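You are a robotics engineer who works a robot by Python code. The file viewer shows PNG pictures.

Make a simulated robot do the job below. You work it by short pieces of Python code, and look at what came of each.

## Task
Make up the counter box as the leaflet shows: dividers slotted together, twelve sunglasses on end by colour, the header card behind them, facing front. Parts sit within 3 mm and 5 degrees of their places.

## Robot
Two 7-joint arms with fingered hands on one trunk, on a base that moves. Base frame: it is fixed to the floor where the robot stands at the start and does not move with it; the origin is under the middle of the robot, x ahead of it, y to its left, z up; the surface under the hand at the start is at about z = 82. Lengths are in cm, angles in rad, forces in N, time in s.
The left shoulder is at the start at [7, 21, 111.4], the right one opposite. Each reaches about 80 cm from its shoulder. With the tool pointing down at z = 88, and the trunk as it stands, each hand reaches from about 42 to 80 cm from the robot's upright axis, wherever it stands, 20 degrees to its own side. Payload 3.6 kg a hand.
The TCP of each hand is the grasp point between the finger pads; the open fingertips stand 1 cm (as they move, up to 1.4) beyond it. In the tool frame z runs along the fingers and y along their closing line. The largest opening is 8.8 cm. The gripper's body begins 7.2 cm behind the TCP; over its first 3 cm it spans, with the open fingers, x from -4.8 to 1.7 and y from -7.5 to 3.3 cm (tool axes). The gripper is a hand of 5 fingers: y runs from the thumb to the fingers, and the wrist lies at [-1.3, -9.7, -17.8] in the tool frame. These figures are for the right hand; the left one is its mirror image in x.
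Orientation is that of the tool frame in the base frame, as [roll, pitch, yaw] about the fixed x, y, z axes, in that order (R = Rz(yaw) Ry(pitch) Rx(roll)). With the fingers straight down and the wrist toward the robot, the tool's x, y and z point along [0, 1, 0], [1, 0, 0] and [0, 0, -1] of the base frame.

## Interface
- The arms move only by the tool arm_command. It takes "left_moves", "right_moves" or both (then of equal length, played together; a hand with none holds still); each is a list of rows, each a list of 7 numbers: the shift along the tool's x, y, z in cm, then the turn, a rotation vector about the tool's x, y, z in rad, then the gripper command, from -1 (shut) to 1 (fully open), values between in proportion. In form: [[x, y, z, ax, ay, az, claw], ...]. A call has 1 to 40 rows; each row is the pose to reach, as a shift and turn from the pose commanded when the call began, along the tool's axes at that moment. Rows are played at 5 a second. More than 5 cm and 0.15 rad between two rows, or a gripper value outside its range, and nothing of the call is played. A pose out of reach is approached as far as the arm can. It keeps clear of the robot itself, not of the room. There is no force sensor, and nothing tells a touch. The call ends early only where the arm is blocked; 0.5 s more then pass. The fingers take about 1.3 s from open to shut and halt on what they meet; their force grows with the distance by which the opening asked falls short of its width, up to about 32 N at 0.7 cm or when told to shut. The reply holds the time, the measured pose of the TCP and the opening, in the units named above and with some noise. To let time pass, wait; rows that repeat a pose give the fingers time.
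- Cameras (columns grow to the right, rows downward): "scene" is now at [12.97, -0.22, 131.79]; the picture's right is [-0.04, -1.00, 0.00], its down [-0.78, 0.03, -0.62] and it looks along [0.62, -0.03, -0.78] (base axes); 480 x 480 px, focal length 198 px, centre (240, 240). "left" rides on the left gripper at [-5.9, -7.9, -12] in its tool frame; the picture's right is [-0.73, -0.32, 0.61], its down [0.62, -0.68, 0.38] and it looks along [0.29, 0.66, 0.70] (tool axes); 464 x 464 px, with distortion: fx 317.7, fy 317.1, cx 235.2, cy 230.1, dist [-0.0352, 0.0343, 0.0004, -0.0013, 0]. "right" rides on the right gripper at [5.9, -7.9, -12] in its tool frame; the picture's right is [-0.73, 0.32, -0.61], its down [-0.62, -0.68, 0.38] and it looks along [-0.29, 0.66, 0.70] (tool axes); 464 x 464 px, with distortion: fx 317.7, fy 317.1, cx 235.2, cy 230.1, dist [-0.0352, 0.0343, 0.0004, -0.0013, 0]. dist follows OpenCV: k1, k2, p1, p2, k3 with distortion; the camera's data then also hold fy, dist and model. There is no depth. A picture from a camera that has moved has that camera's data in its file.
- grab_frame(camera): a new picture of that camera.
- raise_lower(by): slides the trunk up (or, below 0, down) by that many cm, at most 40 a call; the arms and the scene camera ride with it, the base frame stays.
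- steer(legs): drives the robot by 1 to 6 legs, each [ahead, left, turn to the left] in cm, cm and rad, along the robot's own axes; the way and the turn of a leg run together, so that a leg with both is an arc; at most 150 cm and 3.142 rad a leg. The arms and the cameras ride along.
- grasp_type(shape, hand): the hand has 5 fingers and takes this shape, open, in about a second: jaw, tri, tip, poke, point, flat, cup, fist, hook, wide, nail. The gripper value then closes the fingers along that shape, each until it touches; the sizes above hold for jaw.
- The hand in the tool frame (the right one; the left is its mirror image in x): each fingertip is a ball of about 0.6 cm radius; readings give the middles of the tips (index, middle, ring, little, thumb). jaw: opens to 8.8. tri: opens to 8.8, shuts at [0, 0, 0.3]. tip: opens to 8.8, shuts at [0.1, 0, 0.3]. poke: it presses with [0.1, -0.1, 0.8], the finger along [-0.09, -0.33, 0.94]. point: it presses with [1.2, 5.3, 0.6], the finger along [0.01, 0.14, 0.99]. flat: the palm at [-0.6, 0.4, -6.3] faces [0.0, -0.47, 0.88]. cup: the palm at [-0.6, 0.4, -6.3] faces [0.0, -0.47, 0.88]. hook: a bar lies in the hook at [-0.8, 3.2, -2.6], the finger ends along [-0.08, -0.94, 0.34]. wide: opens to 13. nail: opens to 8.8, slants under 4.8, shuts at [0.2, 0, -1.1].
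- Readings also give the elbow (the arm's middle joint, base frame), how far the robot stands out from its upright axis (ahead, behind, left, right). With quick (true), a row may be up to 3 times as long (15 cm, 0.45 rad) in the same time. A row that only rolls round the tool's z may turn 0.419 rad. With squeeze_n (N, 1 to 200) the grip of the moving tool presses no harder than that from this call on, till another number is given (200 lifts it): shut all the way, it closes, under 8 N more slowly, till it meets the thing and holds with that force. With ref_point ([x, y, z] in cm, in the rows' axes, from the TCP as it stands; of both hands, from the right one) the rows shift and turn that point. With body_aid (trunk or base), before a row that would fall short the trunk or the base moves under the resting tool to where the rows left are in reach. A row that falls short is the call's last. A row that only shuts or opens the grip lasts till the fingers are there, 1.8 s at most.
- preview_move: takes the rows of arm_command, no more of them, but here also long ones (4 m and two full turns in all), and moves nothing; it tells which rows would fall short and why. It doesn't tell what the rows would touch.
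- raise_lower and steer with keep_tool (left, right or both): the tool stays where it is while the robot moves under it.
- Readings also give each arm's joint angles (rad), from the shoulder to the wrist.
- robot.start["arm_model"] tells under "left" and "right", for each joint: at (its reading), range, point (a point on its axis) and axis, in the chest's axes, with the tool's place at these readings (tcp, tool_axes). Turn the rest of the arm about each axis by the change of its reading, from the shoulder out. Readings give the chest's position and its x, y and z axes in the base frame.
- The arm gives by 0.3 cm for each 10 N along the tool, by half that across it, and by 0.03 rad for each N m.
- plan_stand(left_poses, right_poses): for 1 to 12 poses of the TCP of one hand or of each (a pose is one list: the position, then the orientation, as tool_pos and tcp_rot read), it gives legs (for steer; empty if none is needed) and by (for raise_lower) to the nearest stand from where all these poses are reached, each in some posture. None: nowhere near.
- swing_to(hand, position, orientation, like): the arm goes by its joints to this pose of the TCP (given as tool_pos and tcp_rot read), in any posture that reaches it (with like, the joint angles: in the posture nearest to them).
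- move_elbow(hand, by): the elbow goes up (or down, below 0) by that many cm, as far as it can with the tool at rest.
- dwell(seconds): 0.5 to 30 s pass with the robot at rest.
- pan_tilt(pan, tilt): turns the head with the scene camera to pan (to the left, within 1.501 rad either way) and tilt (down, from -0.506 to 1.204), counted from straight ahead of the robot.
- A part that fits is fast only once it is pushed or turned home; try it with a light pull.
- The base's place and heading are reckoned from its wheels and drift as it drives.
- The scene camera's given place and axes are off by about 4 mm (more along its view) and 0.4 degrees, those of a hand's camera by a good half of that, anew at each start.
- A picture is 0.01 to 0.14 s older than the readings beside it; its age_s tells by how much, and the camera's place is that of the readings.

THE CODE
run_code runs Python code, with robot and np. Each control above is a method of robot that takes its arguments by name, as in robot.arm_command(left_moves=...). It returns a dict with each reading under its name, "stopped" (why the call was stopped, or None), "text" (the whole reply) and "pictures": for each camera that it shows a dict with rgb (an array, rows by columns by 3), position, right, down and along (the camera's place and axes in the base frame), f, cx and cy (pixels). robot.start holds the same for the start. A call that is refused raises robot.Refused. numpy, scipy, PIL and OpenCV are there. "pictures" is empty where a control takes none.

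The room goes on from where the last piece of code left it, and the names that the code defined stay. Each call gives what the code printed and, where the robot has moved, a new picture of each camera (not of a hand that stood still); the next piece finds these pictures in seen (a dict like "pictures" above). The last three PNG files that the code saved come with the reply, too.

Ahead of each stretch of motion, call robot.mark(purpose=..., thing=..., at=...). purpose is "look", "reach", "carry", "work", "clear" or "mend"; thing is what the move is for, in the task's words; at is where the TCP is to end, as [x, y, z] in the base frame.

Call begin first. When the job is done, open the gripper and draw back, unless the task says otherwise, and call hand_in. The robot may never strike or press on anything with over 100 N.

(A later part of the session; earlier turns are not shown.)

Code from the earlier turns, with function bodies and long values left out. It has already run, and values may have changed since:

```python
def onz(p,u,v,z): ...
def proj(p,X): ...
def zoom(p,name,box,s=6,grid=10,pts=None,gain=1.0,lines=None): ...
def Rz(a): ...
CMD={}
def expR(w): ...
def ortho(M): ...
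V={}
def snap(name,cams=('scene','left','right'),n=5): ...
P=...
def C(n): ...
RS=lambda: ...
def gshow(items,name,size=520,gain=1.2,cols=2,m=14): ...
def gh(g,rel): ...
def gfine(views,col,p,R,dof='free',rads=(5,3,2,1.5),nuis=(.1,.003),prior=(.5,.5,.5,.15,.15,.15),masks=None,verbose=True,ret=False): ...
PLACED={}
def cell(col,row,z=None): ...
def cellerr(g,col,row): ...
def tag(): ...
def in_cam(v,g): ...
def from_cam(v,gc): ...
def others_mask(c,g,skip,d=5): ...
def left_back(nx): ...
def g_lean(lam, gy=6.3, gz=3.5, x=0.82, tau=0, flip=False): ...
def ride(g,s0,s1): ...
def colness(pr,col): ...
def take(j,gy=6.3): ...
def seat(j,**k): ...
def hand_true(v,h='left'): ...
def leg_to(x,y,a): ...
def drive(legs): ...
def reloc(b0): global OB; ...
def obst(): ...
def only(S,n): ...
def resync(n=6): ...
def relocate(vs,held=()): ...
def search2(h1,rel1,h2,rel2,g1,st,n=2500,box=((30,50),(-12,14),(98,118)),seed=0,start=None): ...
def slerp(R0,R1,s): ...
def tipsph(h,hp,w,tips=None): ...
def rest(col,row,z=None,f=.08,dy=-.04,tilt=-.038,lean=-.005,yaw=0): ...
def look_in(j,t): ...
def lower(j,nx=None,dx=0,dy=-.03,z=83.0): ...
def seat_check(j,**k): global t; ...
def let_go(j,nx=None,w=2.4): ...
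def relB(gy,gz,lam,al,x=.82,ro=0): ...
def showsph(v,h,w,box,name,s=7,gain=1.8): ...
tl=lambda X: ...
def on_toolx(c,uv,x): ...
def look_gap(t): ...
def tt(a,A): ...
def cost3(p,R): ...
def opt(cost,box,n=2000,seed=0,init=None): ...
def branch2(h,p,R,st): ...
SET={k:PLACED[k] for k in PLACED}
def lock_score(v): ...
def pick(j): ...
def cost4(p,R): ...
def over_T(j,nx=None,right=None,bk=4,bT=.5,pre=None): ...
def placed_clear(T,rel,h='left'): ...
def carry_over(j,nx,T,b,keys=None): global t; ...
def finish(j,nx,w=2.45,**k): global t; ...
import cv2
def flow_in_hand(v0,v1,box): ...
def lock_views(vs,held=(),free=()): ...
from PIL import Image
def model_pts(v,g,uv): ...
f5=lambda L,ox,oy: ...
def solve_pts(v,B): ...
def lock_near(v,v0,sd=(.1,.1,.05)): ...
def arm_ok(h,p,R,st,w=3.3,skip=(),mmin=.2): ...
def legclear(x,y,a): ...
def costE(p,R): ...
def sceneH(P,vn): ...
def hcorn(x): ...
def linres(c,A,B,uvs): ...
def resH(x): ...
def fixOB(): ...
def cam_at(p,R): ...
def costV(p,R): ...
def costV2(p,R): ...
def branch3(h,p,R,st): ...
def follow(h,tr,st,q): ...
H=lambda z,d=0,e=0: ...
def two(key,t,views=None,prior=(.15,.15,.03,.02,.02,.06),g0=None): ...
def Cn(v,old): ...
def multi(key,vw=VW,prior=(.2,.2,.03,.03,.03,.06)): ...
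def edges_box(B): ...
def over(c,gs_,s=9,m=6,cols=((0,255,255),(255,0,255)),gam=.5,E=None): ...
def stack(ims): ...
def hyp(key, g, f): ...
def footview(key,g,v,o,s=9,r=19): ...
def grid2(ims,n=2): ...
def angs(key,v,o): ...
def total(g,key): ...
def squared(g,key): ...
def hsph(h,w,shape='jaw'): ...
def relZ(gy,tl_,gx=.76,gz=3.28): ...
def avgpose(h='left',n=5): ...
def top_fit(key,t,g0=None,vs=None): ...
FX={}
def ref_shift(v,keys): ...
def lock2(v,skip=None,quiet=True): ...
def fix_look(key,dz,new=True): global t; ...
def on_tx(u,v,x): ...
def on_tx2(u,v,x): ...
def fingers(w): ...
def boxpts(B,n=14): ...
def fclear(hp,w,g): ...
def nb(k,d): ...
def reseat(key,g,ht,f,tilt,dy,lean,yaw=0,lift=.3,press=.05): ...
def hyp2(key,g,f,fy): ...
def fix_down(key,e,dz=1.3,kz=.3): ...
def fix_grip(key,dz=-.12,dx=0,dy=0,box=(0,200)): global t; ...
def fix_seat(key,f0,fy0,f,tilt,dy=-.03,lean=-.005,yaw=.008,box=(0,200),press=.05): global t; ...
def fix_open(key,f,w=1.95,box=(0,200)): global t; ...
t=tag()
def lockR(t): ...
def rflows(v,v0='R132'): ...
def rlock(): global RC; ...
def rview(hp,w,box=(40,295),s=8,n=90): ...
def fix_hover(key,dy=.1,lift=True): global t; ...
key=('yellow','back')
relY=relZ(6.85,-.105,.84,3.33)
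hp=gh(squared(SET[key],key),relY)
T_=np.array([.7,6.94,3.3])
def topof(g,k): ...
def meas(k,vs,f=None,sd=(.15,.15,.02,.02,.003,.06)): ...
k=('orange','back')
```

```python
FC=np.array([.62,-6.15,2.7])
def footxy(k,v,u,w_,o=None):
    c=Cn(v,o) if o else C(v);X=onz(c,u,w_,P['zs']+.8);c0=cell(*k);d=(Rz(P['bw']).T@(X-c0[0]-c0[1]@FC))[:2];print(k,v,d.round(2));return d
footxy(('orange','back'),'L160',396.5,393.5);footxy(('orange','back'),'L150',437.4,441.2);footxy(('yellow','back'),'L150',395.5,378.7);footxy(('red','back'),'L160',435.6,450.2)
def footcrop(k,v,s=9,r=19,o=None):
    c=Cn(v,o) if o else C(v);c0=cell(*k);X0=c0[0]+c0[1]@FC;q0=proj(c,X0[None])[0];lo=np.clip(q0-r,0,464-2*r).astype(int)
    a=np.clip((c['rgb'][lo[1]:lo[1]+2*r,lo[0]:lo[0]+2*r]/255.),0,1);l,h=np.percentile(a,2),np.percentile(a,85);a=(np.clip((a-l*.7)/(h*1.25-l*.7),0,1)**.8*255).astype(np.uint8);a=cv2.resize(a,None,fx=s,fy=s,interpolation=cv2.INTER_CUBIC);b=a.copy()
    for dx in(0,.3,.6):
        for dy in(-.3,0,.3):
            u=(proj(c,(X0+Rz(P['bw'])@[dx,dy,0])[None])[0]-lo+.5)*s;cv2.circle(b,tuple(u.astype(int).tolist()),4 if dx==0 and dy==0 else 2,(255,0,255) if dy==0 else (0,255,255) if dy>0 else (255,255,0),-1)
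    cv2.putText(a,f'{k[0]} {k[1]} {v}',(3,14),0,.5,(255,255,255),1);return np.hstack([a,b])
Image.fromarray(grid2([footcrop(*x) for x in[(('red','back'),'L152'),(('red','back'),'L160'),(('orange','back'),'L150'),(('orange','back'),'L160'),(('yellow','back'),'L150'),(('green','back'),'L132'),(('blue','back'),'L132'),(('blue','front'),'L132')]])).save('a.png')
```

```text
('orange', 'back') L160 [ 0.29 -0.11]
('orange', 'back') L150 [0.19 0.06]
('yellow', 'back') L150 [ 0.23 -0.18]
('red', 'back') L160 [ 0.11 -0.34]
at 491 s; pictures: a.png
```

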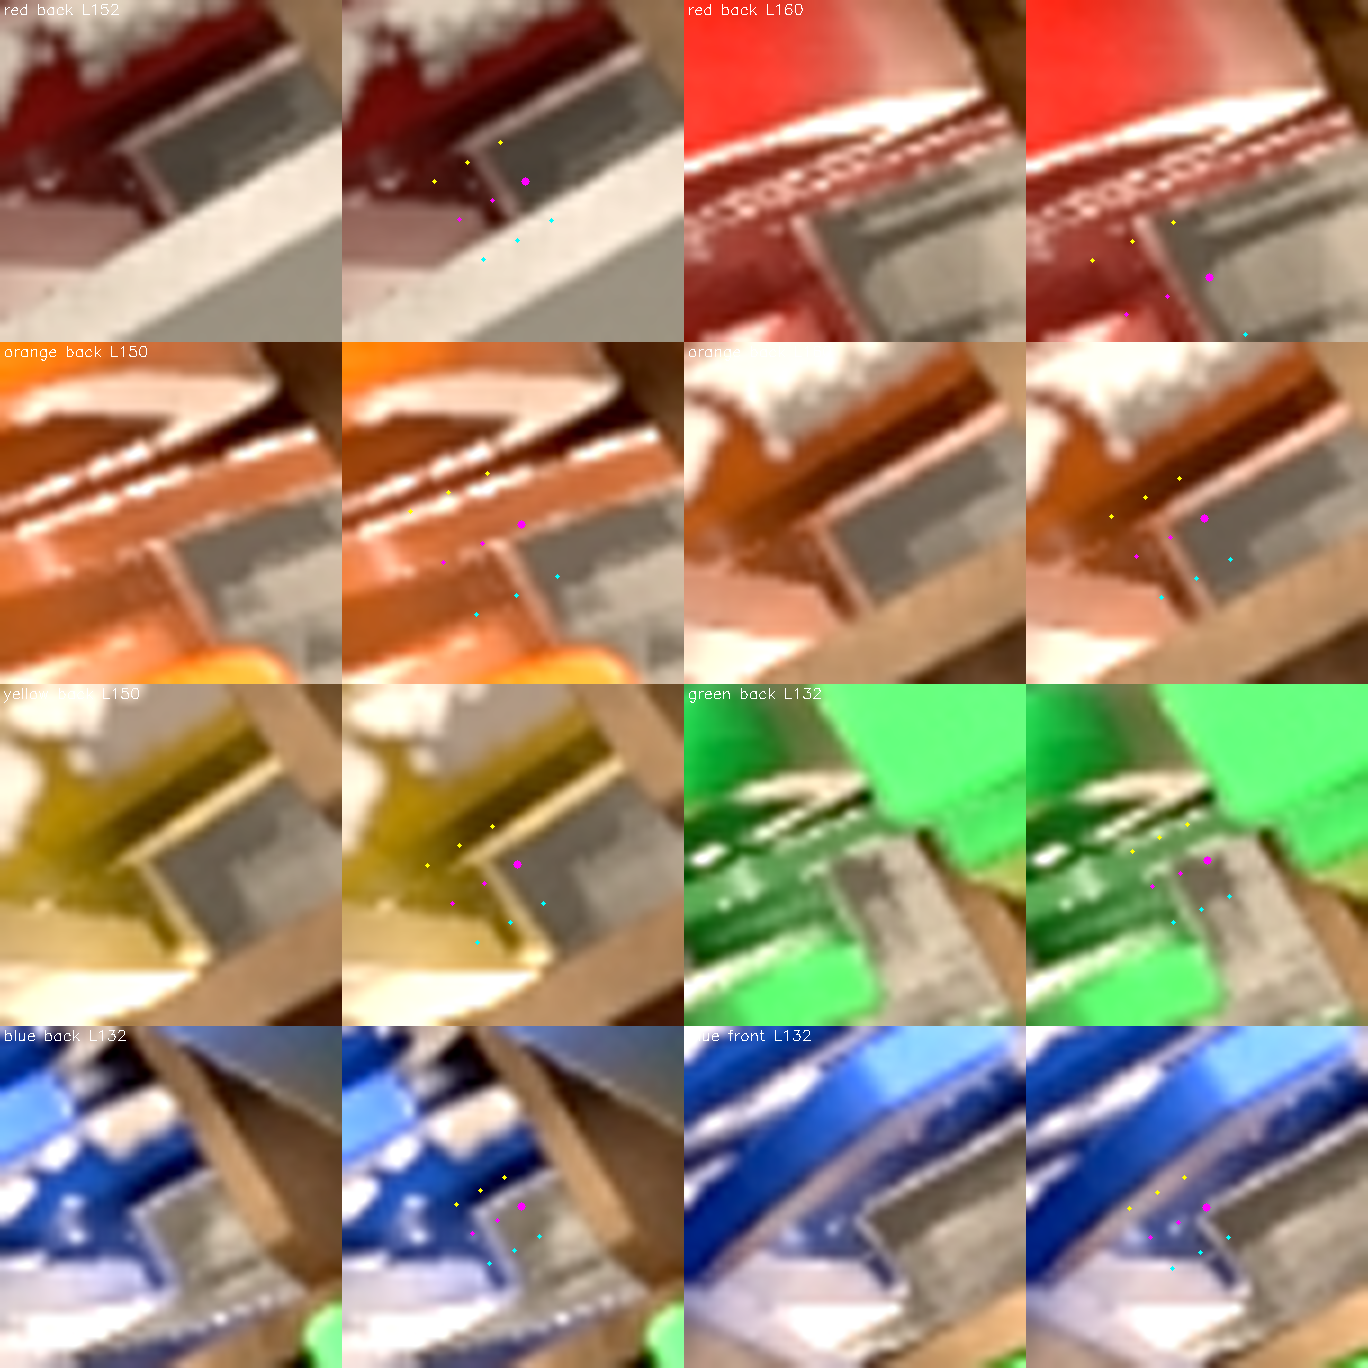

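```python
def from_ft(k,foot,top,yaw):
    c=cell(*k);Qb=Rz(P['bw']);F=np.array([.65,-6.94,2.7]);R=expR(Qb@[-(top[1]-foot[1])/13.9,(top[0]-foot[0])/13.9,0])@Rz(np.radians(yaw))@c[1]
    return c[0]+c[1]@F+Qb@[foot[0],foot[1],0]-R@F,R
for k,a_ in{('red','back'):((.23,-.38),(-.55,.3),-.8),('orange','back'):((.39,-.06),(-.63,-.01),.3),('yellow','back'):((.28,-.13),(-.6,-.19),1.),('green','back'):((.5,-.03),(-.8,-.05),-1.2),('blue','back'):((.5,-.14),(-.76,-.1),-.3),('purple','back'):((.47,-.12),(-.75,-.17),-1.3),('blue','front'):((.12,.03),(-.47,.22),.8)}.items():
    SET[k]=PLACED[k]=from_ft(k,*a_);print(k,cellerr(SET[k],*k),total(SET[k],k))
key=('red','back');relY=relZ(6.82,-.05,.82,3.33);WF=2.06
hp=gh(squared(SET[key],key),relY);print([fclear(hp,2.1,g_) for g_ in(SET[key],nb(key,1))])
e=fix_hover(key,dy=.1,lift=False)
Image.fromarray(rview(FX['ht'],2.1,(0,200))).save('b.png')
```

```text
('red', 'back') foot [ 0.24 -0.37 -0.05] mid [-0.15 -0.04 -0.07] turn [-2.8 -3.2 -0.8] deg 4.3
('orange', 'back') foot [ 0.39 -0.06 -0.04] mid [-0.12 -0.04 -0.06] turn [-0.2 -4.2  0.3] deg 4.2
('yellow', 'back') foot [ 0.27 -0.14 -0.03] mid [-0.17 -0.17 -0.04] turn [ 0.2 -3.6  1. ] deg 3.8
('green', 'back') foot [ 0.51 -0.02 -0.04] mid [-0.13 -0.03 -0.08] turn [ 0.1 -5.4 -1.2] deg 5.5
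('blue', 'back') foot [ 0.5  -0.14 -0.05] mid [-0.12 -0.12 -0.08] turn [-0.2 -5.2 -0.3] deg 5.2
('purple', 'back') foot [ 0.48 -0.11 -0.04] mid [-0.12 -0.13 -0.07] turn [ 0.3 -5.  -1.3] deg 5.2
('blue', 'front') foot [ 0.11  0.02 -0.03] mid [-0.18  0.12 -0.04] turn [-0.8 -2.4  0.8] deg 2.7
[(0.19, 0.29), (0.23, 4.08)]
clear 0.5
left at [39.91 30.83 97.5 ] err [ 0.06 -0.23  0.03] [-0.001  0.001 -0.   ] w 2.08 q [1.29, 0.59, -1.66, 1.78, 1.88, -0.93, -1.11]
L162 [-0.08 -0.2   0.01] [ 0.001 -0.    -0.   ] refs ['rf', 'of', 'yf', 'gf'] [[0.01, -0.02], [-0.01, -0.02], [-0.03, -0.04], [-0.03, -0.06]] 92
('red', 'back') foot [ 0.22 -0.41 -0.06] mid [-0.18 -0.02 -0.08] turn [-3.2 -3.3  0.1] deg
to go [ 0.13  0.41 -0.06] true-cmd [-0.03 -0.44  0.05] turn [ 0.001 -0.003  0.001]
R163 [-0.09  0.09  0.07] [-0.002 -0.001 -0.003] [97, 97, 97, 59, 97, 97, 97]
at 493 s; pictures: scene, left, a.png, b.png
```

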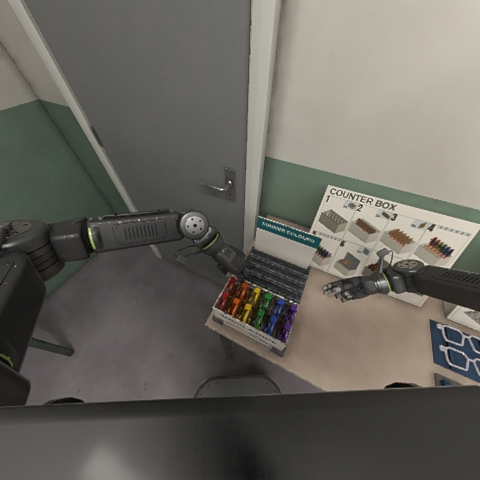

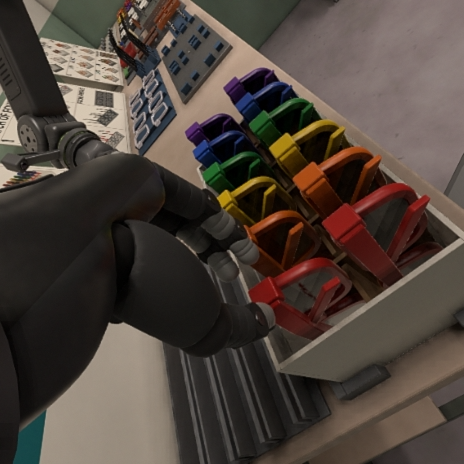

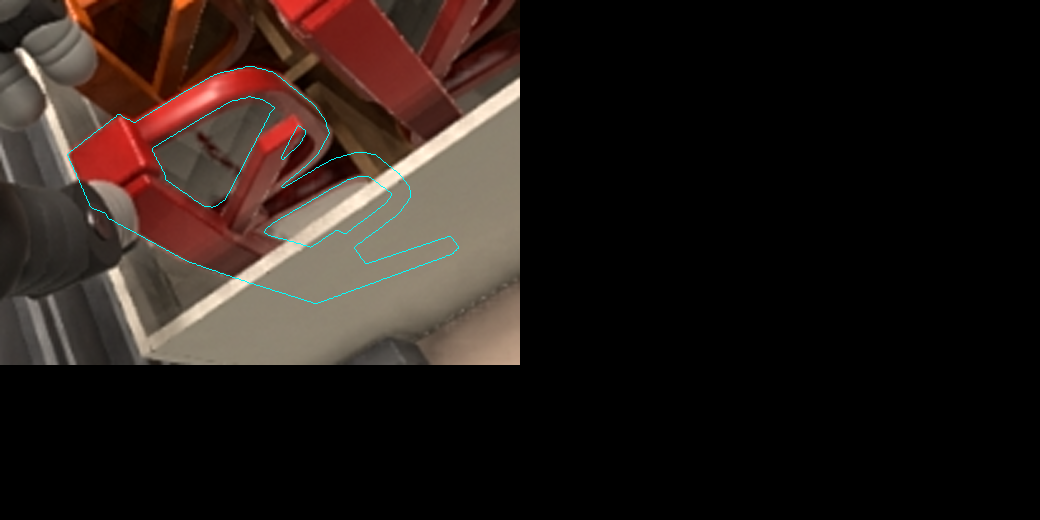

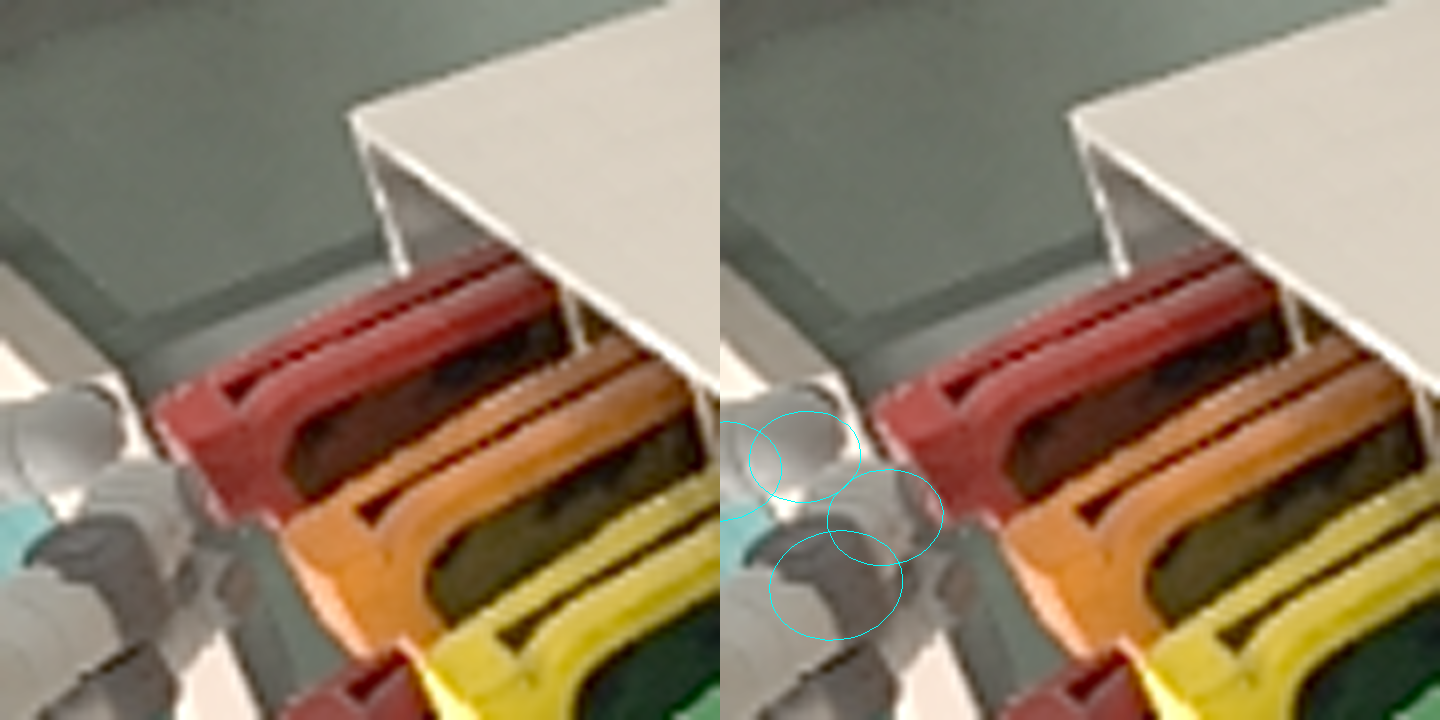

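```python
for v in ['L%d'%i for i in(134,137,138,139,140,141,142,143,144,145,150,152,154,156,158,160,162)]:
    ht=hand_true(v);c=C(v);print(v,(ht[1].T@(c['position']-ht[0])).round(2),(ht[1].T@c['along']).round(3),(ht[0]-V[v]['pose_left'][0]).round(2))
```

```text
L134 [ -5.65  -7.81 -12.04] [0.288 0.656 0.697] [ 0.02 -0.    0.01]
L137 [ -5.61  -8.04 -12.05] [0.286 0.655 0.699] [ 0.12 -0.1   0.01]
L138 [ -5.67  -8.12 -11.92] [0.285 0.658 0.697] [ 0.06 -0.04 -0.01]
L139 [ -5.61  -8.21 -11.78] [0.284 0.657 0.698] [ 0.13 -0.28  0.  ]
L140 [ -5.66  -7.88 -11.95] [0.285 0.656 0.699] [ 0.01  0.06 -0.01]
L141 [ -5.54  -7.97 -11.97] [0.286 0.657 0.698] [ 0.01 -0.13  0.01]
L142 [ -5.8   -8.04 -12.03] [0.285 0.654 0.7  ] [ 0.15 -0.05  0.02]
L143 [ -5.62  -7.93 -11.91] [0.285 0.658 0.697] [ 0.05 -0.05  0.01]
L144 [ -5.66  -8.1  -11.97] [0.285 0.656 0.699] [ 0.1  -0.02  0.04]
L145 [ -5.61  -8.03 -12.01] [0.288 0.657 0.697] [0.02 0.03 0.04]
L150 [ -5.59  -7.9  -11.83] [0.285 0.658 0.698] [ 0.03 -0.03 -0.02]
L152 [ -5.58  -7.98 -12.02] [0.287 0.657 0.697] [-0.06  0.02  0.  ]
L154 [ -5.61  -8.09 -11.97] [0.286 0.657 0.698] [ 0.1  -0.03  0.02]
L156 [ -5.64  -8.05 -12.12] [0.285 0.659 0.696] [0.07 0.04 0.03]
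L158 [ -5.64  -8.03 -12.13] [0.285 0.658 0.697] [0.06 0.03 0.02]
L160 [ -5.69  -8.04 -11.9 ] [0.285 0.656 0.698] [ 0.09 -0.26 -0.04]
L162 [ -5.43  -8.11 -11.91] [0.285 0.656 0.699] [-0.08 -0.21  0.02]
at 493 s; pictures: none, as the robot has not moved
```

```python
vs_=['L%d'%i for i in(128,129,131,132,133,134,135,136,137,138,139,140,141,142,143,144,145,146,148,149,150,152,154,156,158,160,162)]
HC=[in_cam(v,hand_true(v)) for v in vs_];HCL=(np.mean([h_[0] for h_ in HC],0),ortho(np.mean([h_[1] for h_ in HC],0)));print(HCL[0],np.std([h_[0] for h_ in HC],0))
_ht=hand_true
def hand_true(v,h='left'): return from_cam(v,HCL) if h=='left' else _ht(v,h)
e=fix_look(key,1.3,False)
e[1]-=.05
e=fix_down(key,e,1.3,kz=.6)
Image.fromarray(rview(FX['ht'],2.1,(0,200))).save('b.png')
```

```text
[ 0.52816682  2.67594009 15.22310506] [0.08339775 0.09495154 0.07831511]
L162 [-0.08 -0.2   0.01] [ 0.    -0.001 -0.   ] refs ['rf', 'of', 'yf', 'gf'] [[0.03, -0.01], [0.01, -0.02], [-0.0, -0.03], [-0.01, -0.05]] 81
('red', 'back') foot [ 0.23 -0.43 -0.06] mid [-0.17 -0.03 -0.08] turn [-3.3 -3.3  0. ] deg
to go [-0.08  0.3   0.02] true-cmd [ 0.19 -0.32 -0.03] turn [-0.001 -0.002  0.002]
left at [39.9  31.15 96.19] err [ 0.11 -0.08  0.01] [ 0.001  0.    -0.001] w 2.08 q [1.27, 0.58, -1.67, 1.76, 1.87, -0.92, -1.13]
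L164 [ 0.1  -0.05  0.03] [ 0.    -0.001  0.   ] refs ['rf', 'of', 'yf', 'gf'] [[0.02, -0.0], [0.01, -0.02], [0.0, -0.07], [0.03, -0.12]] 58
('red', 'back') foot [ 0.21 -0.33 -0.05] mid [-0.19  0.02 -0.07] turn [-2.9 -3.3 -0.7] deg
to go [-0.07 -0.03 -0.06] true-cmd [ 0.22 -0.17  0.05] turn [-0.002 -0.002  0.001]
[0.85 6.88 3.4 ] [(0.15, 0.32), (0.34, 4.18)] [[-0.74, 1.61, 0.36], [0.71, 1.59, 0.34], [2.08, -0.59, -4.66], [2.98, -0.73, -5.21], [0.0, -1.73, 0.18]]
R165 [-0.08  0.01  0.06] [-0.002 -0.004 -0.002] [83, 82, 83, 42, 83, 83, 42]
at 494 s; pictures: scene, left, a.png, b.png
```

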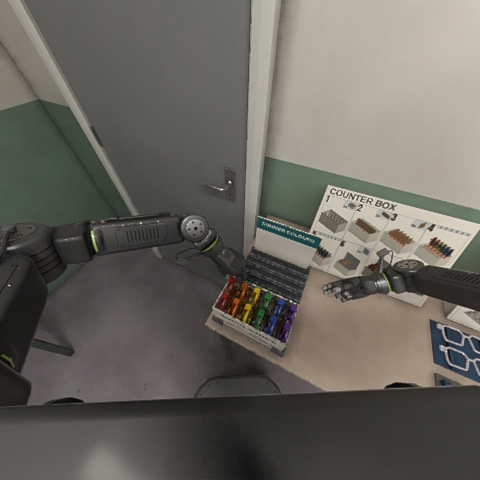

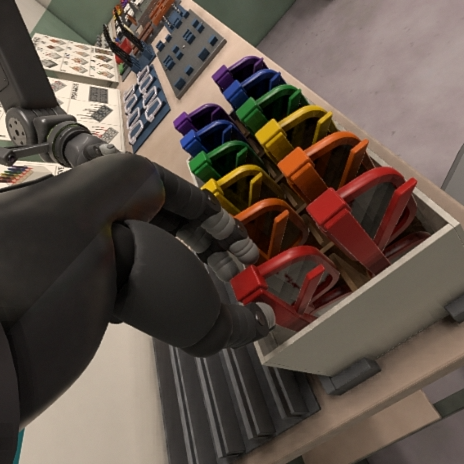

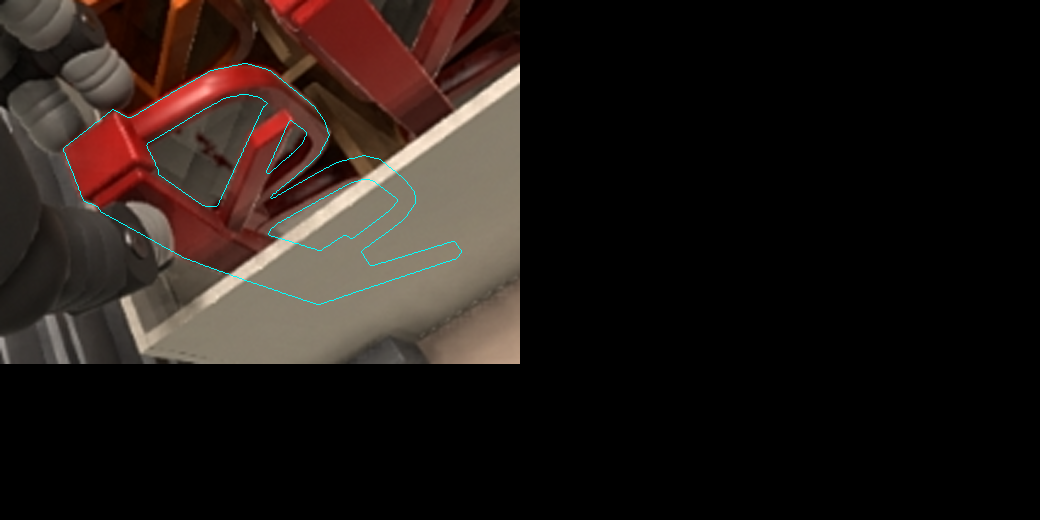

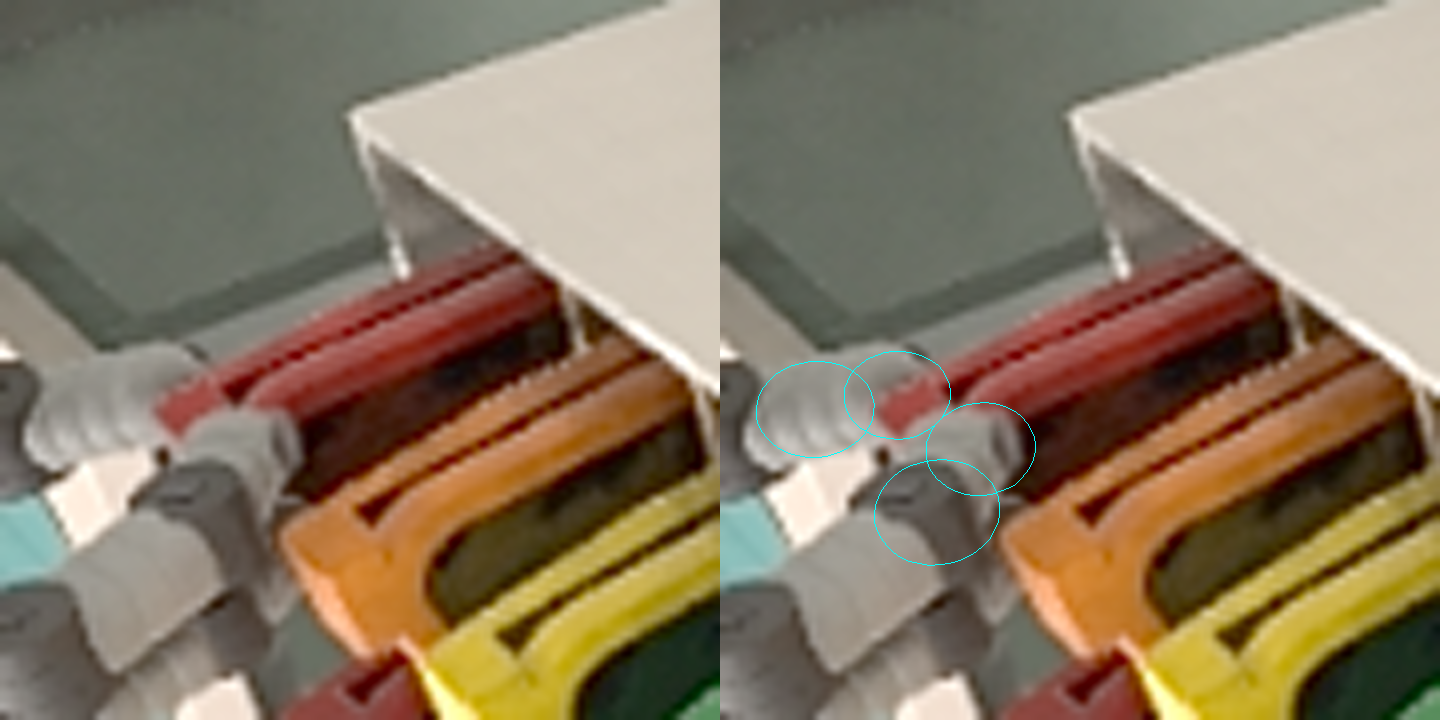

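```python
robot.mark(purpose='mend',thing='red sunglasses',at=CMD['left'][0].round(1).tolist())
fix_grip(key,dz=0,box=(0,200))
```

```text
left at [39.89 31.14 96.19] err [ 0.1  -0.09  0.01] [ 0.001  0.    -0.001] w 1.14 q [1.27, 0.58, -1.67, 1.76, 1.87, -0.92, -1.13]
[[-0.71, 1.13, 0.45], [0.75, 1.2, 0.24], [2.12, -0.6, -5.15], [3.12, -0.55, -5.61], [-0.05, -1.36, 0.16]]
L166 [0.1  0.03 0.03] [ 0.001 -0.001 -0.   ] refs ['rf', 'of', 'yf', 'gf'] [[0.02, -0.03], [0.01, -0.06], [-0.01, -0.14], [0.02, -0.21]] 28
foot [ 0.21  0.34 -0.05] mid [-0.18  0.36 -0.06] turn [-0.1 -3.3  0.8] deg
[0.88 6.89 3.38] [ 0.21 -0.1   0.06]
R167 [-0.08  0.    0.07] [-0.001 -0.004 -0.001] [75, 76, 77, 38, 77, 75, 38]
at 495 s; pictures: scene, left, a.png, b.png
```

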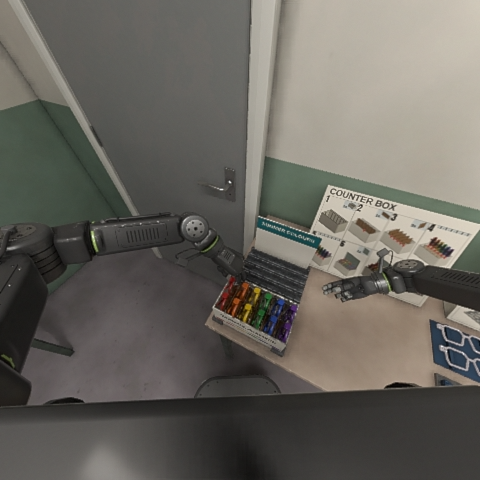

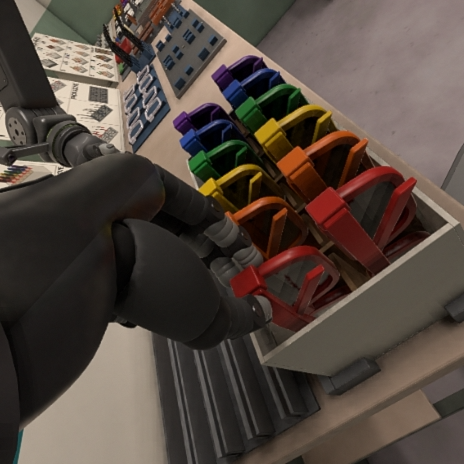

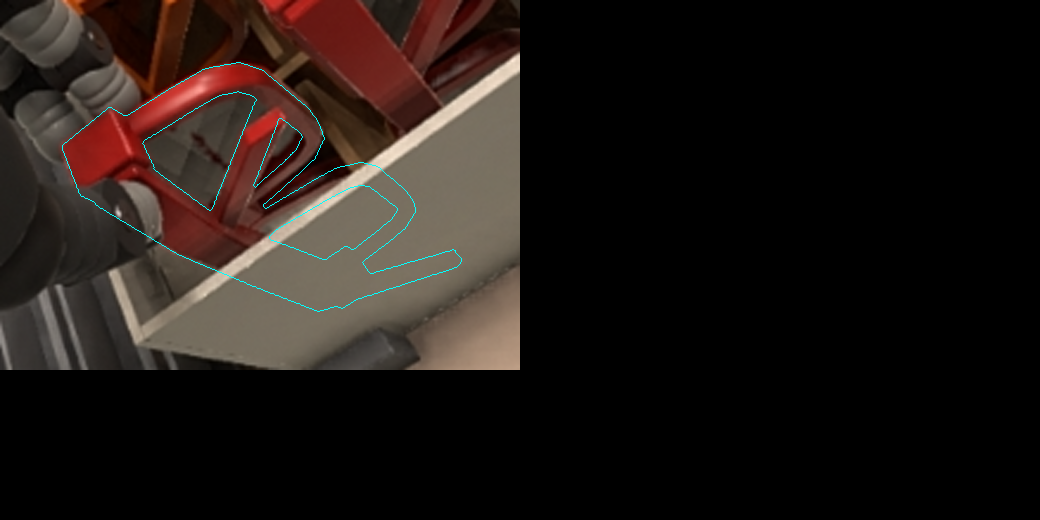

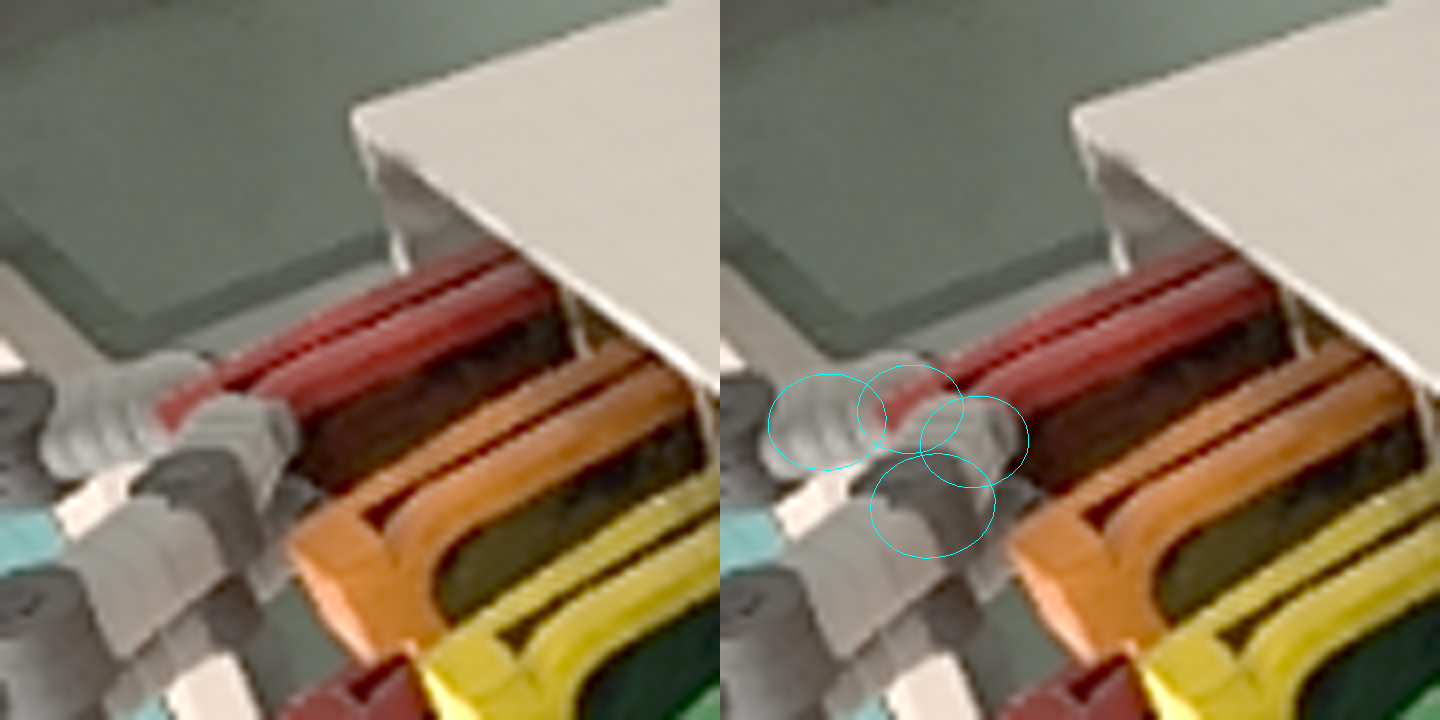

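```python
g1=hyp2(key,FX['g'],.23,-.38);g2=hyp2(key,FX['g'],.23,0.);g3=hyp2(key,FX['g'],.23,.3)
for g0 in(g1,g2,g3):
    g=two(key,t,views=['L166','R167'],g0=g0,prior=(.2,.2,.03,.04,.02,.06));print(topof(g,key))
    g=two(key,t,views=['L166'],g0=g0,prior=(.2,.2,.03,.04,.02,.06));print(topof(g,key))
gshow([('L166',*g1),('L166',*g3),('R167',*g1),('R167',*g3)],'a.png',m=10,gain=1.5)
a=C('L164')['rgb'];b=C('L166')['rgb']
Image.fromarray(np.hstack([cv2.resize(np.clip(x[230:350,215:360]*1.5,0,255).astype('uint8'),None,fx=5,fy=5,interpolation=cv2.INTER_CUBIC) for x in(a,b)])).save('b.png')
```

```text
('red', 'back') foot [ 0.34 -0.3  -0.05] mid [-0.12  0.07 -0.07] turn [-3.  -3.8  0.2] deg total 4.9
[-0.58  0.44 -0.  ]
('red', 'back') foot [ 0.37 -0.3  -0.05] mid [-0.11  0.07 -0.08] turn [-3.  -3.9  0.5] deg total 5.0
[-0.58  0.44 -0.  ]
('red', 'back') foot [ 0.34 -0.28 -0.05] mid [-0.12  0.08 -0.07] turn [-3.  -3.8  0.2] deg total 4.8
[-0.58  0.44  0.  ]
('red', 'back') foot [ 0.35 -0.27 -0.05] mid [-0.11  0.08 -0.07] turn [-2.9 -3.8  0.5] deg total 4.9
[-0.58  0.44 -0.  ]
('red', 'back') foot [ 0.21  0.1  -0.05] mid [-0.18  0.25 -0.06] turn [-1.3 -3.2  0.4] deg total 3.5
[-0.57  0.41 -0.  ]
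('red', 'back') foot [ 0.23  0.08 -0.06] mid [-0.17  0.24 -0.07] turn [-1.3 -3.3  0.5] deg total 3.6
[-0.57  0.41 -0.01]
at 495 s; pictures: a.png, b.png
```

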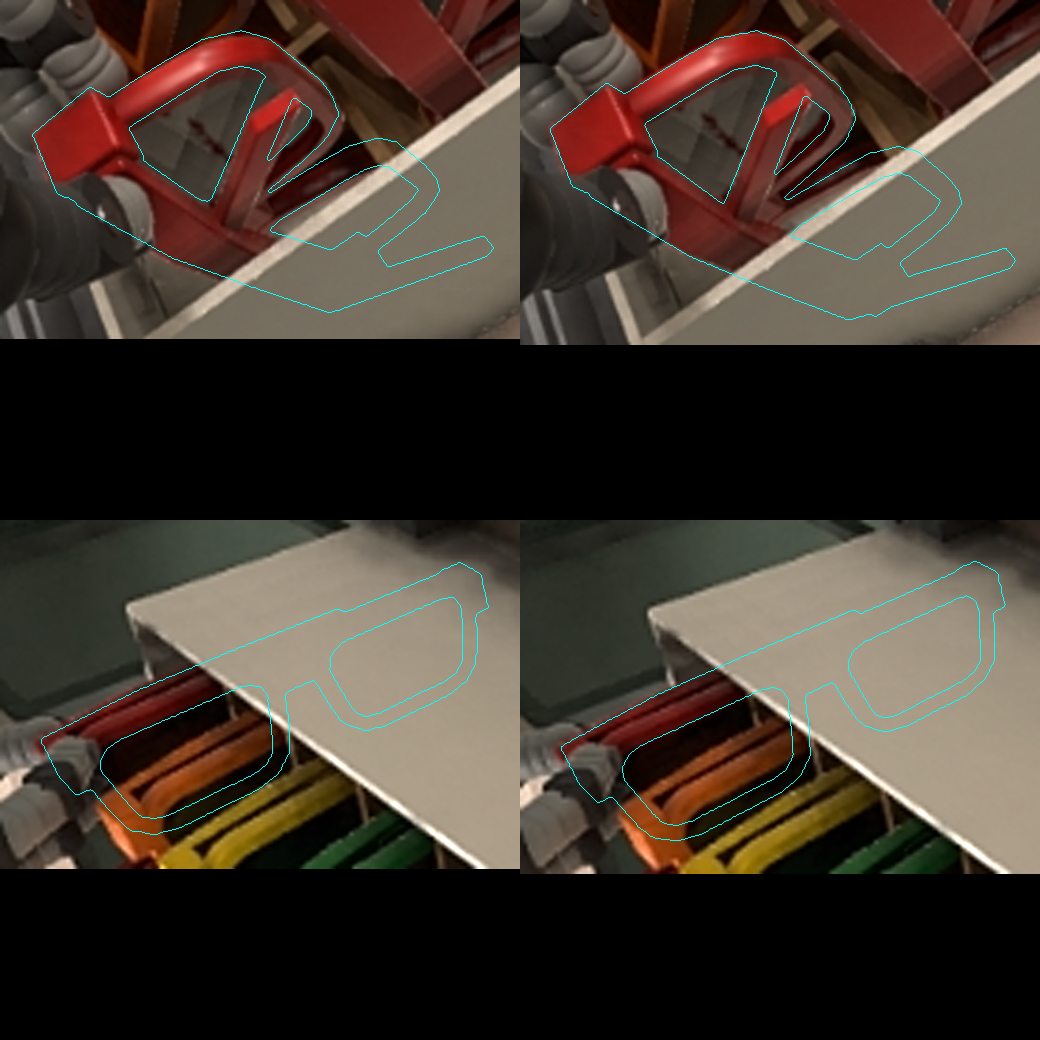

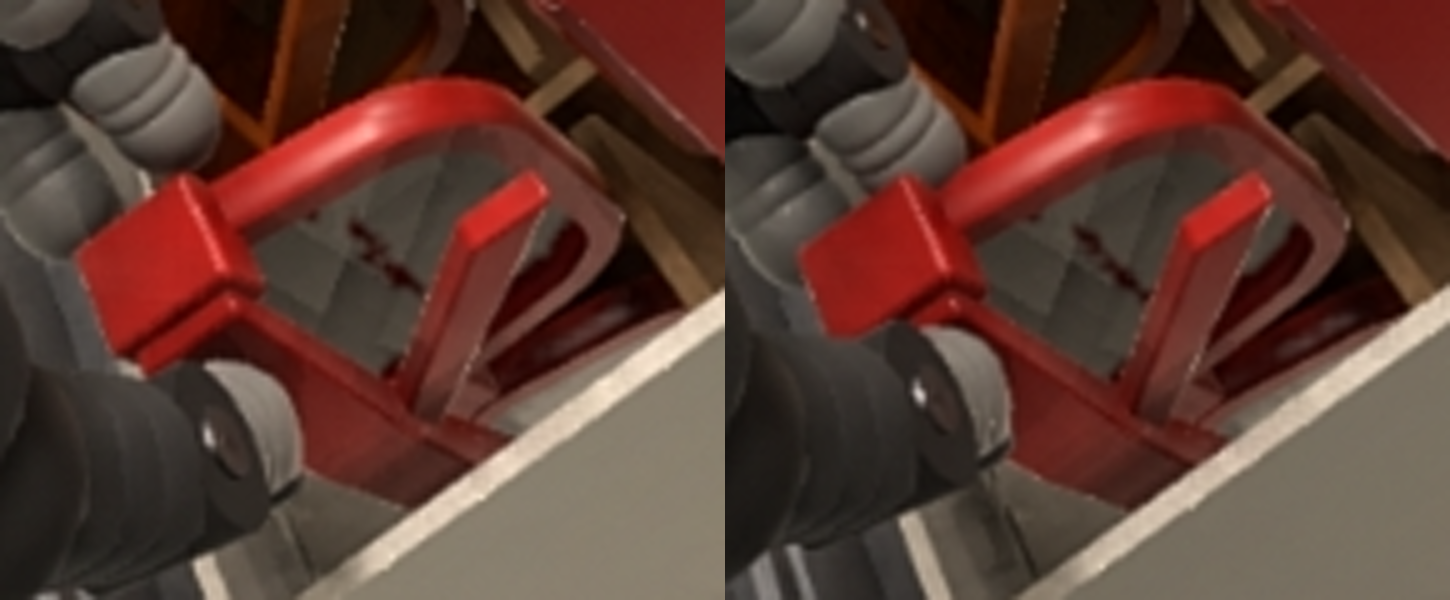

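```python
FX['g']=two(key,t,views=['L166','R167'],g0=g1,prior=(.2,.2,.03,.04,.02,.06))
fix_seat(key,f0=.3,fy0=-.33,f=.17,tilt=-.038,dy=.02,lean=0.,yaw=.004)
```

```text
('red', 'back') foot [ 0.34 -0.3  -0.05] mid [-0.12  0.07 -0.07] turn [-3.  -3.8  0.2] deg total 4.9
foot [ 0.3  -0.33 -0.05] mid [-0.14  0.05 -0.07] turn [-3.2 -3.6  0.2] deg
move [ 0.22 -0.41  0.03] [3.2 1.5 0.1] foot [ 0.17  0.02 -0.01] mid [-0.1   0.02 -0.01] turn [-0.  -2.2  0.2] deg
left at [40.06 30.69 96.31] err [ 0.05 -0.12  0.15] [-0.002  0.003 -0.001] w 1.24 q [1.31, 0.55, -1.71, 1.75, 1.84, -0.93, -1.06]
L168 [ 0.15 -0.11  0.  ] [ 0.    -0.     0.001] refs ['rf', 'of', 'yf', 'gf'] [[0.03, 0.01], [0.03, 0.01], [0.01, -0.0], [0.05, -0.02]] 99
foot [ 0.03 -0.11 -0.1 ] mid [-0.21 -0.09 -0.1 ] turn [-0.2 -2.   0.2] deg dz 0.12
[(np.float64(-0.25), np.float64(0.0), 0.97), (np.float64(0.0), np.float64(0.5), 0.99), (np.float64(0.25), np.float64(0.0), 1.0), (np.float64(0.25), np.float64(0.25), 0.98), (np.float64(-0.25), np.float64(-1.25), 0.87)]
R169 [-0.08  0.06  0.06] [-0.002 -0.002 -0.002] [89, 87, 88, 87, 88, 87, 89]
at 496 s; pictures: scene, left, b.png
```

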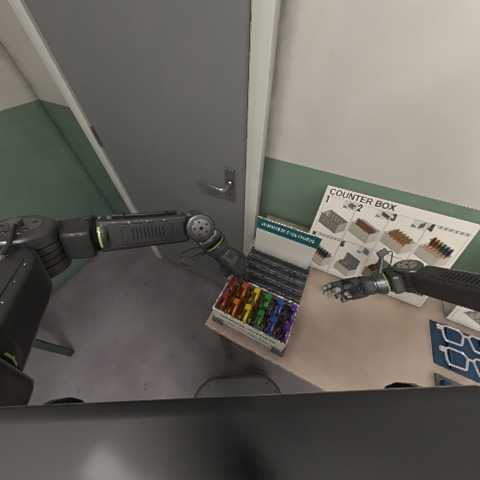

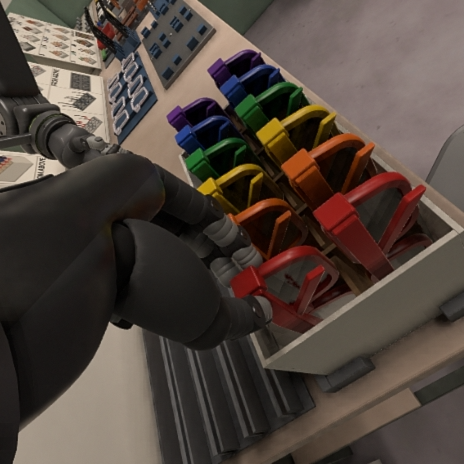

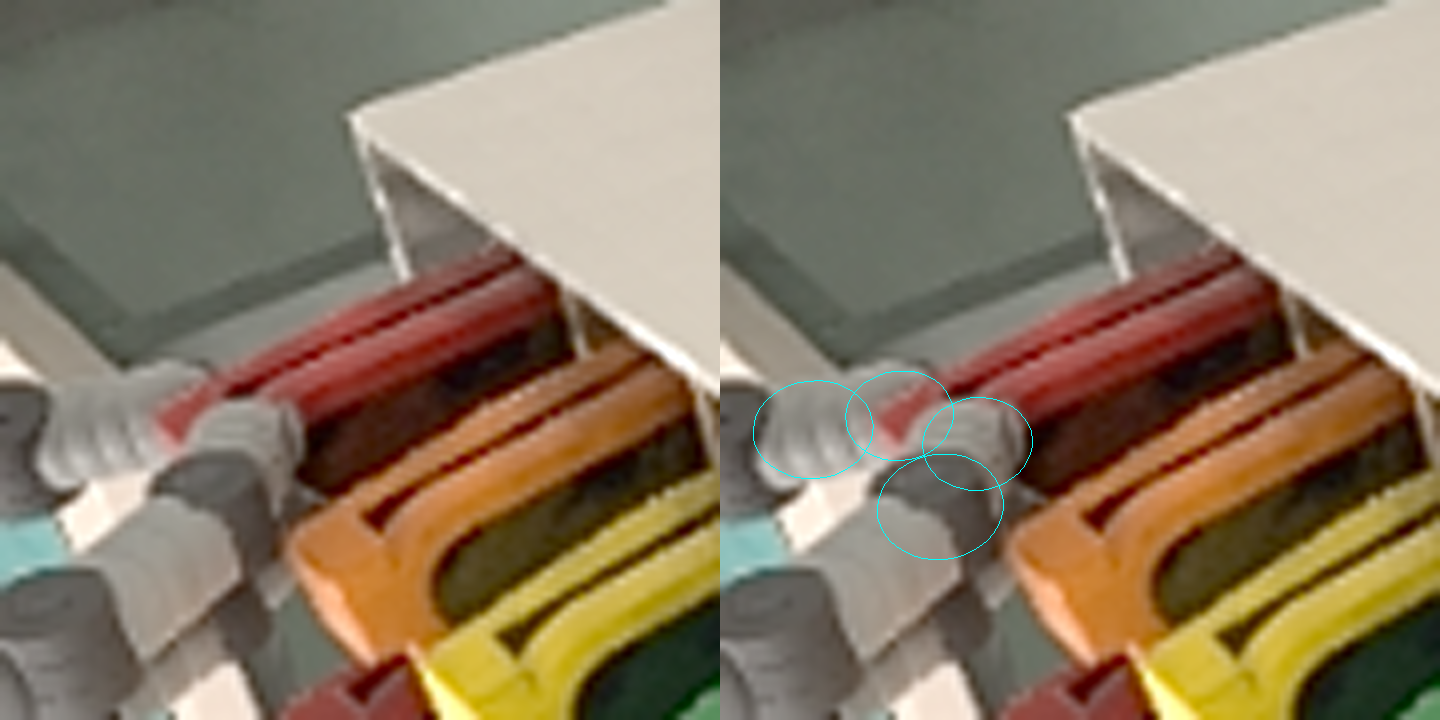

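```python
g=two(key,t,views=['L168','R169'],g0=FX['g'],prior=(.2,.2,.1,.04,.02,.06));print(topof(g,key))
for i in range(2):
    u=tag();snap(u,('left',));lock2('L'+u,key);g=two(key,t,views=['L'+u,'R169'],g0=FX['g'],prior=(.2,.2,.1,.04,.02,.06));print(topof(g,key))
for k in [('orange','back'),('red','front'),('orange','front')]:
    print(topof(SET[k],k));meas(k,['L'+u,'R169'],sd=(.15,.15,.1,.01,.003,.06))
for i in range(4):
    r=robot.grab_frame(camera='left');print({k:r[k] for k in r if k in('left_tool_pos',)})
```

```text
('red', 'back') foot [ 0.18 -0.38 -0.03] mid [-0.15 -0.19 -0.04] turn [-1.6 -2.8 -0.2] deg total 3.2
[-0.49  0.    0.01]
L170 [ 0.15 -0.11  0.  ] [ 0.    -0.     0.001] refs ['rf', 'of', 'yf', 'gf'] [[0.04, 0.01], [0.03, 0.01], [0.0, -0.0], [0.05, -0.03]] 99
('red', 'back') foot [ 0.19 -0.41 -0.03] mid [-0.15 -0.2  -0.04] turn [-1.7 -2.8 -0.3] deg total 3.3
[-0.49  0.    0.01]
L171 [ 0.15 -0.11  0.  ] [ 0.    -0.001  0.001] refs ['rf', 'of', 'yf', 'gf'] [[0.03, 0.01], [0.03, 0.01], [0.01, -0.0], [0.05, -0.03]] 97
('red', 'back') foot [ 0.2  -0.41 -0.03] mid [-0.14 -0.2  -0.04] turn [-1.7 -2.8 -0.2] deg total 3.3
[-0.49  0.01  0.02]
[-0.63 -0.01  0.01]
('orange', 'back') ['L171', 'R169'] foot [ 0.3  -0.1   0.07] mid [-0.21 -0.07  0.05] turn [-0.2 -4.2 -0.6] deg top [-0.73 -0.05]
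[-0.4   0.01  0.02]
('red', 'front') ['L171', 'R169'] foot [ 0.11 -0.16 -0.02] mid [-0.14 -0.06 -0.03] turn [-0.8 -2.  -0.9] deg top [-0.39  0.02]
[-0.54  0.    0.02]
('orange', 'front') ['L171', 'R169'] foot [ 0.5  0.1 -0. ] mid [-0.01  0.09 -0.02] turn [ 0.2 -4.2 -2.2] deg top [-0.53  0.03]
{}
{}
{}
{}
at 496 s; pictures: none, as the robot has not moved
```

```python
a=C('L166')['rgb'];b=C('L171')['rgb']
box=(225,235,365,345);s=7
def Z(x,gain=1.6): return cv2.resize(np.clip((x[box[1]:box[3],box[0]:box[2]]/255.)**.8*255*gain,0,255).astype('uint8'),None,fx=s,fy=s,interpolation=cv2.INTER_CUBIC)
A,B=Z(a),Z(b)
red=lambda x:np.clip((x[...,0].astype(float)-x[...,1])*3,0,255).astype('uint8')
Image.fromarray(np.vstack([np.hstack([A,B])])).save('a.png')
Image.fromarray(np.dstack([red(A),red(B),red(B)])).save('b.png')
pts=[(240,280),(250,270),(275,262),(295,252),(312,255),(328,265),(336,280),(318,272),(310,285),(302,302),(290,300),(290,318),(325,292)]
print(list(zip(pts,[tuple(map(float,x)) for x in flow_in_hand('L166','L171',pts)])))
```

```text
[((240, 280), (-0.25, 0.25, 0.97)), ((250, 270), (-0.25, 0.0, 0.97)), ((275, 262), (1.0, -0.25, 0.99)), ((295, 252), (0.25, 0.0, 1.0)), ((312, 255), (0.25, 0.5, 0.9)), ((328, 265), (0.25, 0.25, 0.93)), ((336, 280), (-0.75, -1.0, 0.98)), ((318, 272), (0.0, 0.25, 0.96)), ((310, 285), (0.5, -1.0, 0.92)), ((302, 302), (-0.25, -0.75, 0.86)), ((290, 300), (-0.75, -1.0, 0.89)), ((290, 318), (0.25, 0.25, 0.84)), ((325, 292), (0.75, -2.25, 0.96))]
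at 496 s; pictures: a.png, b.png
```

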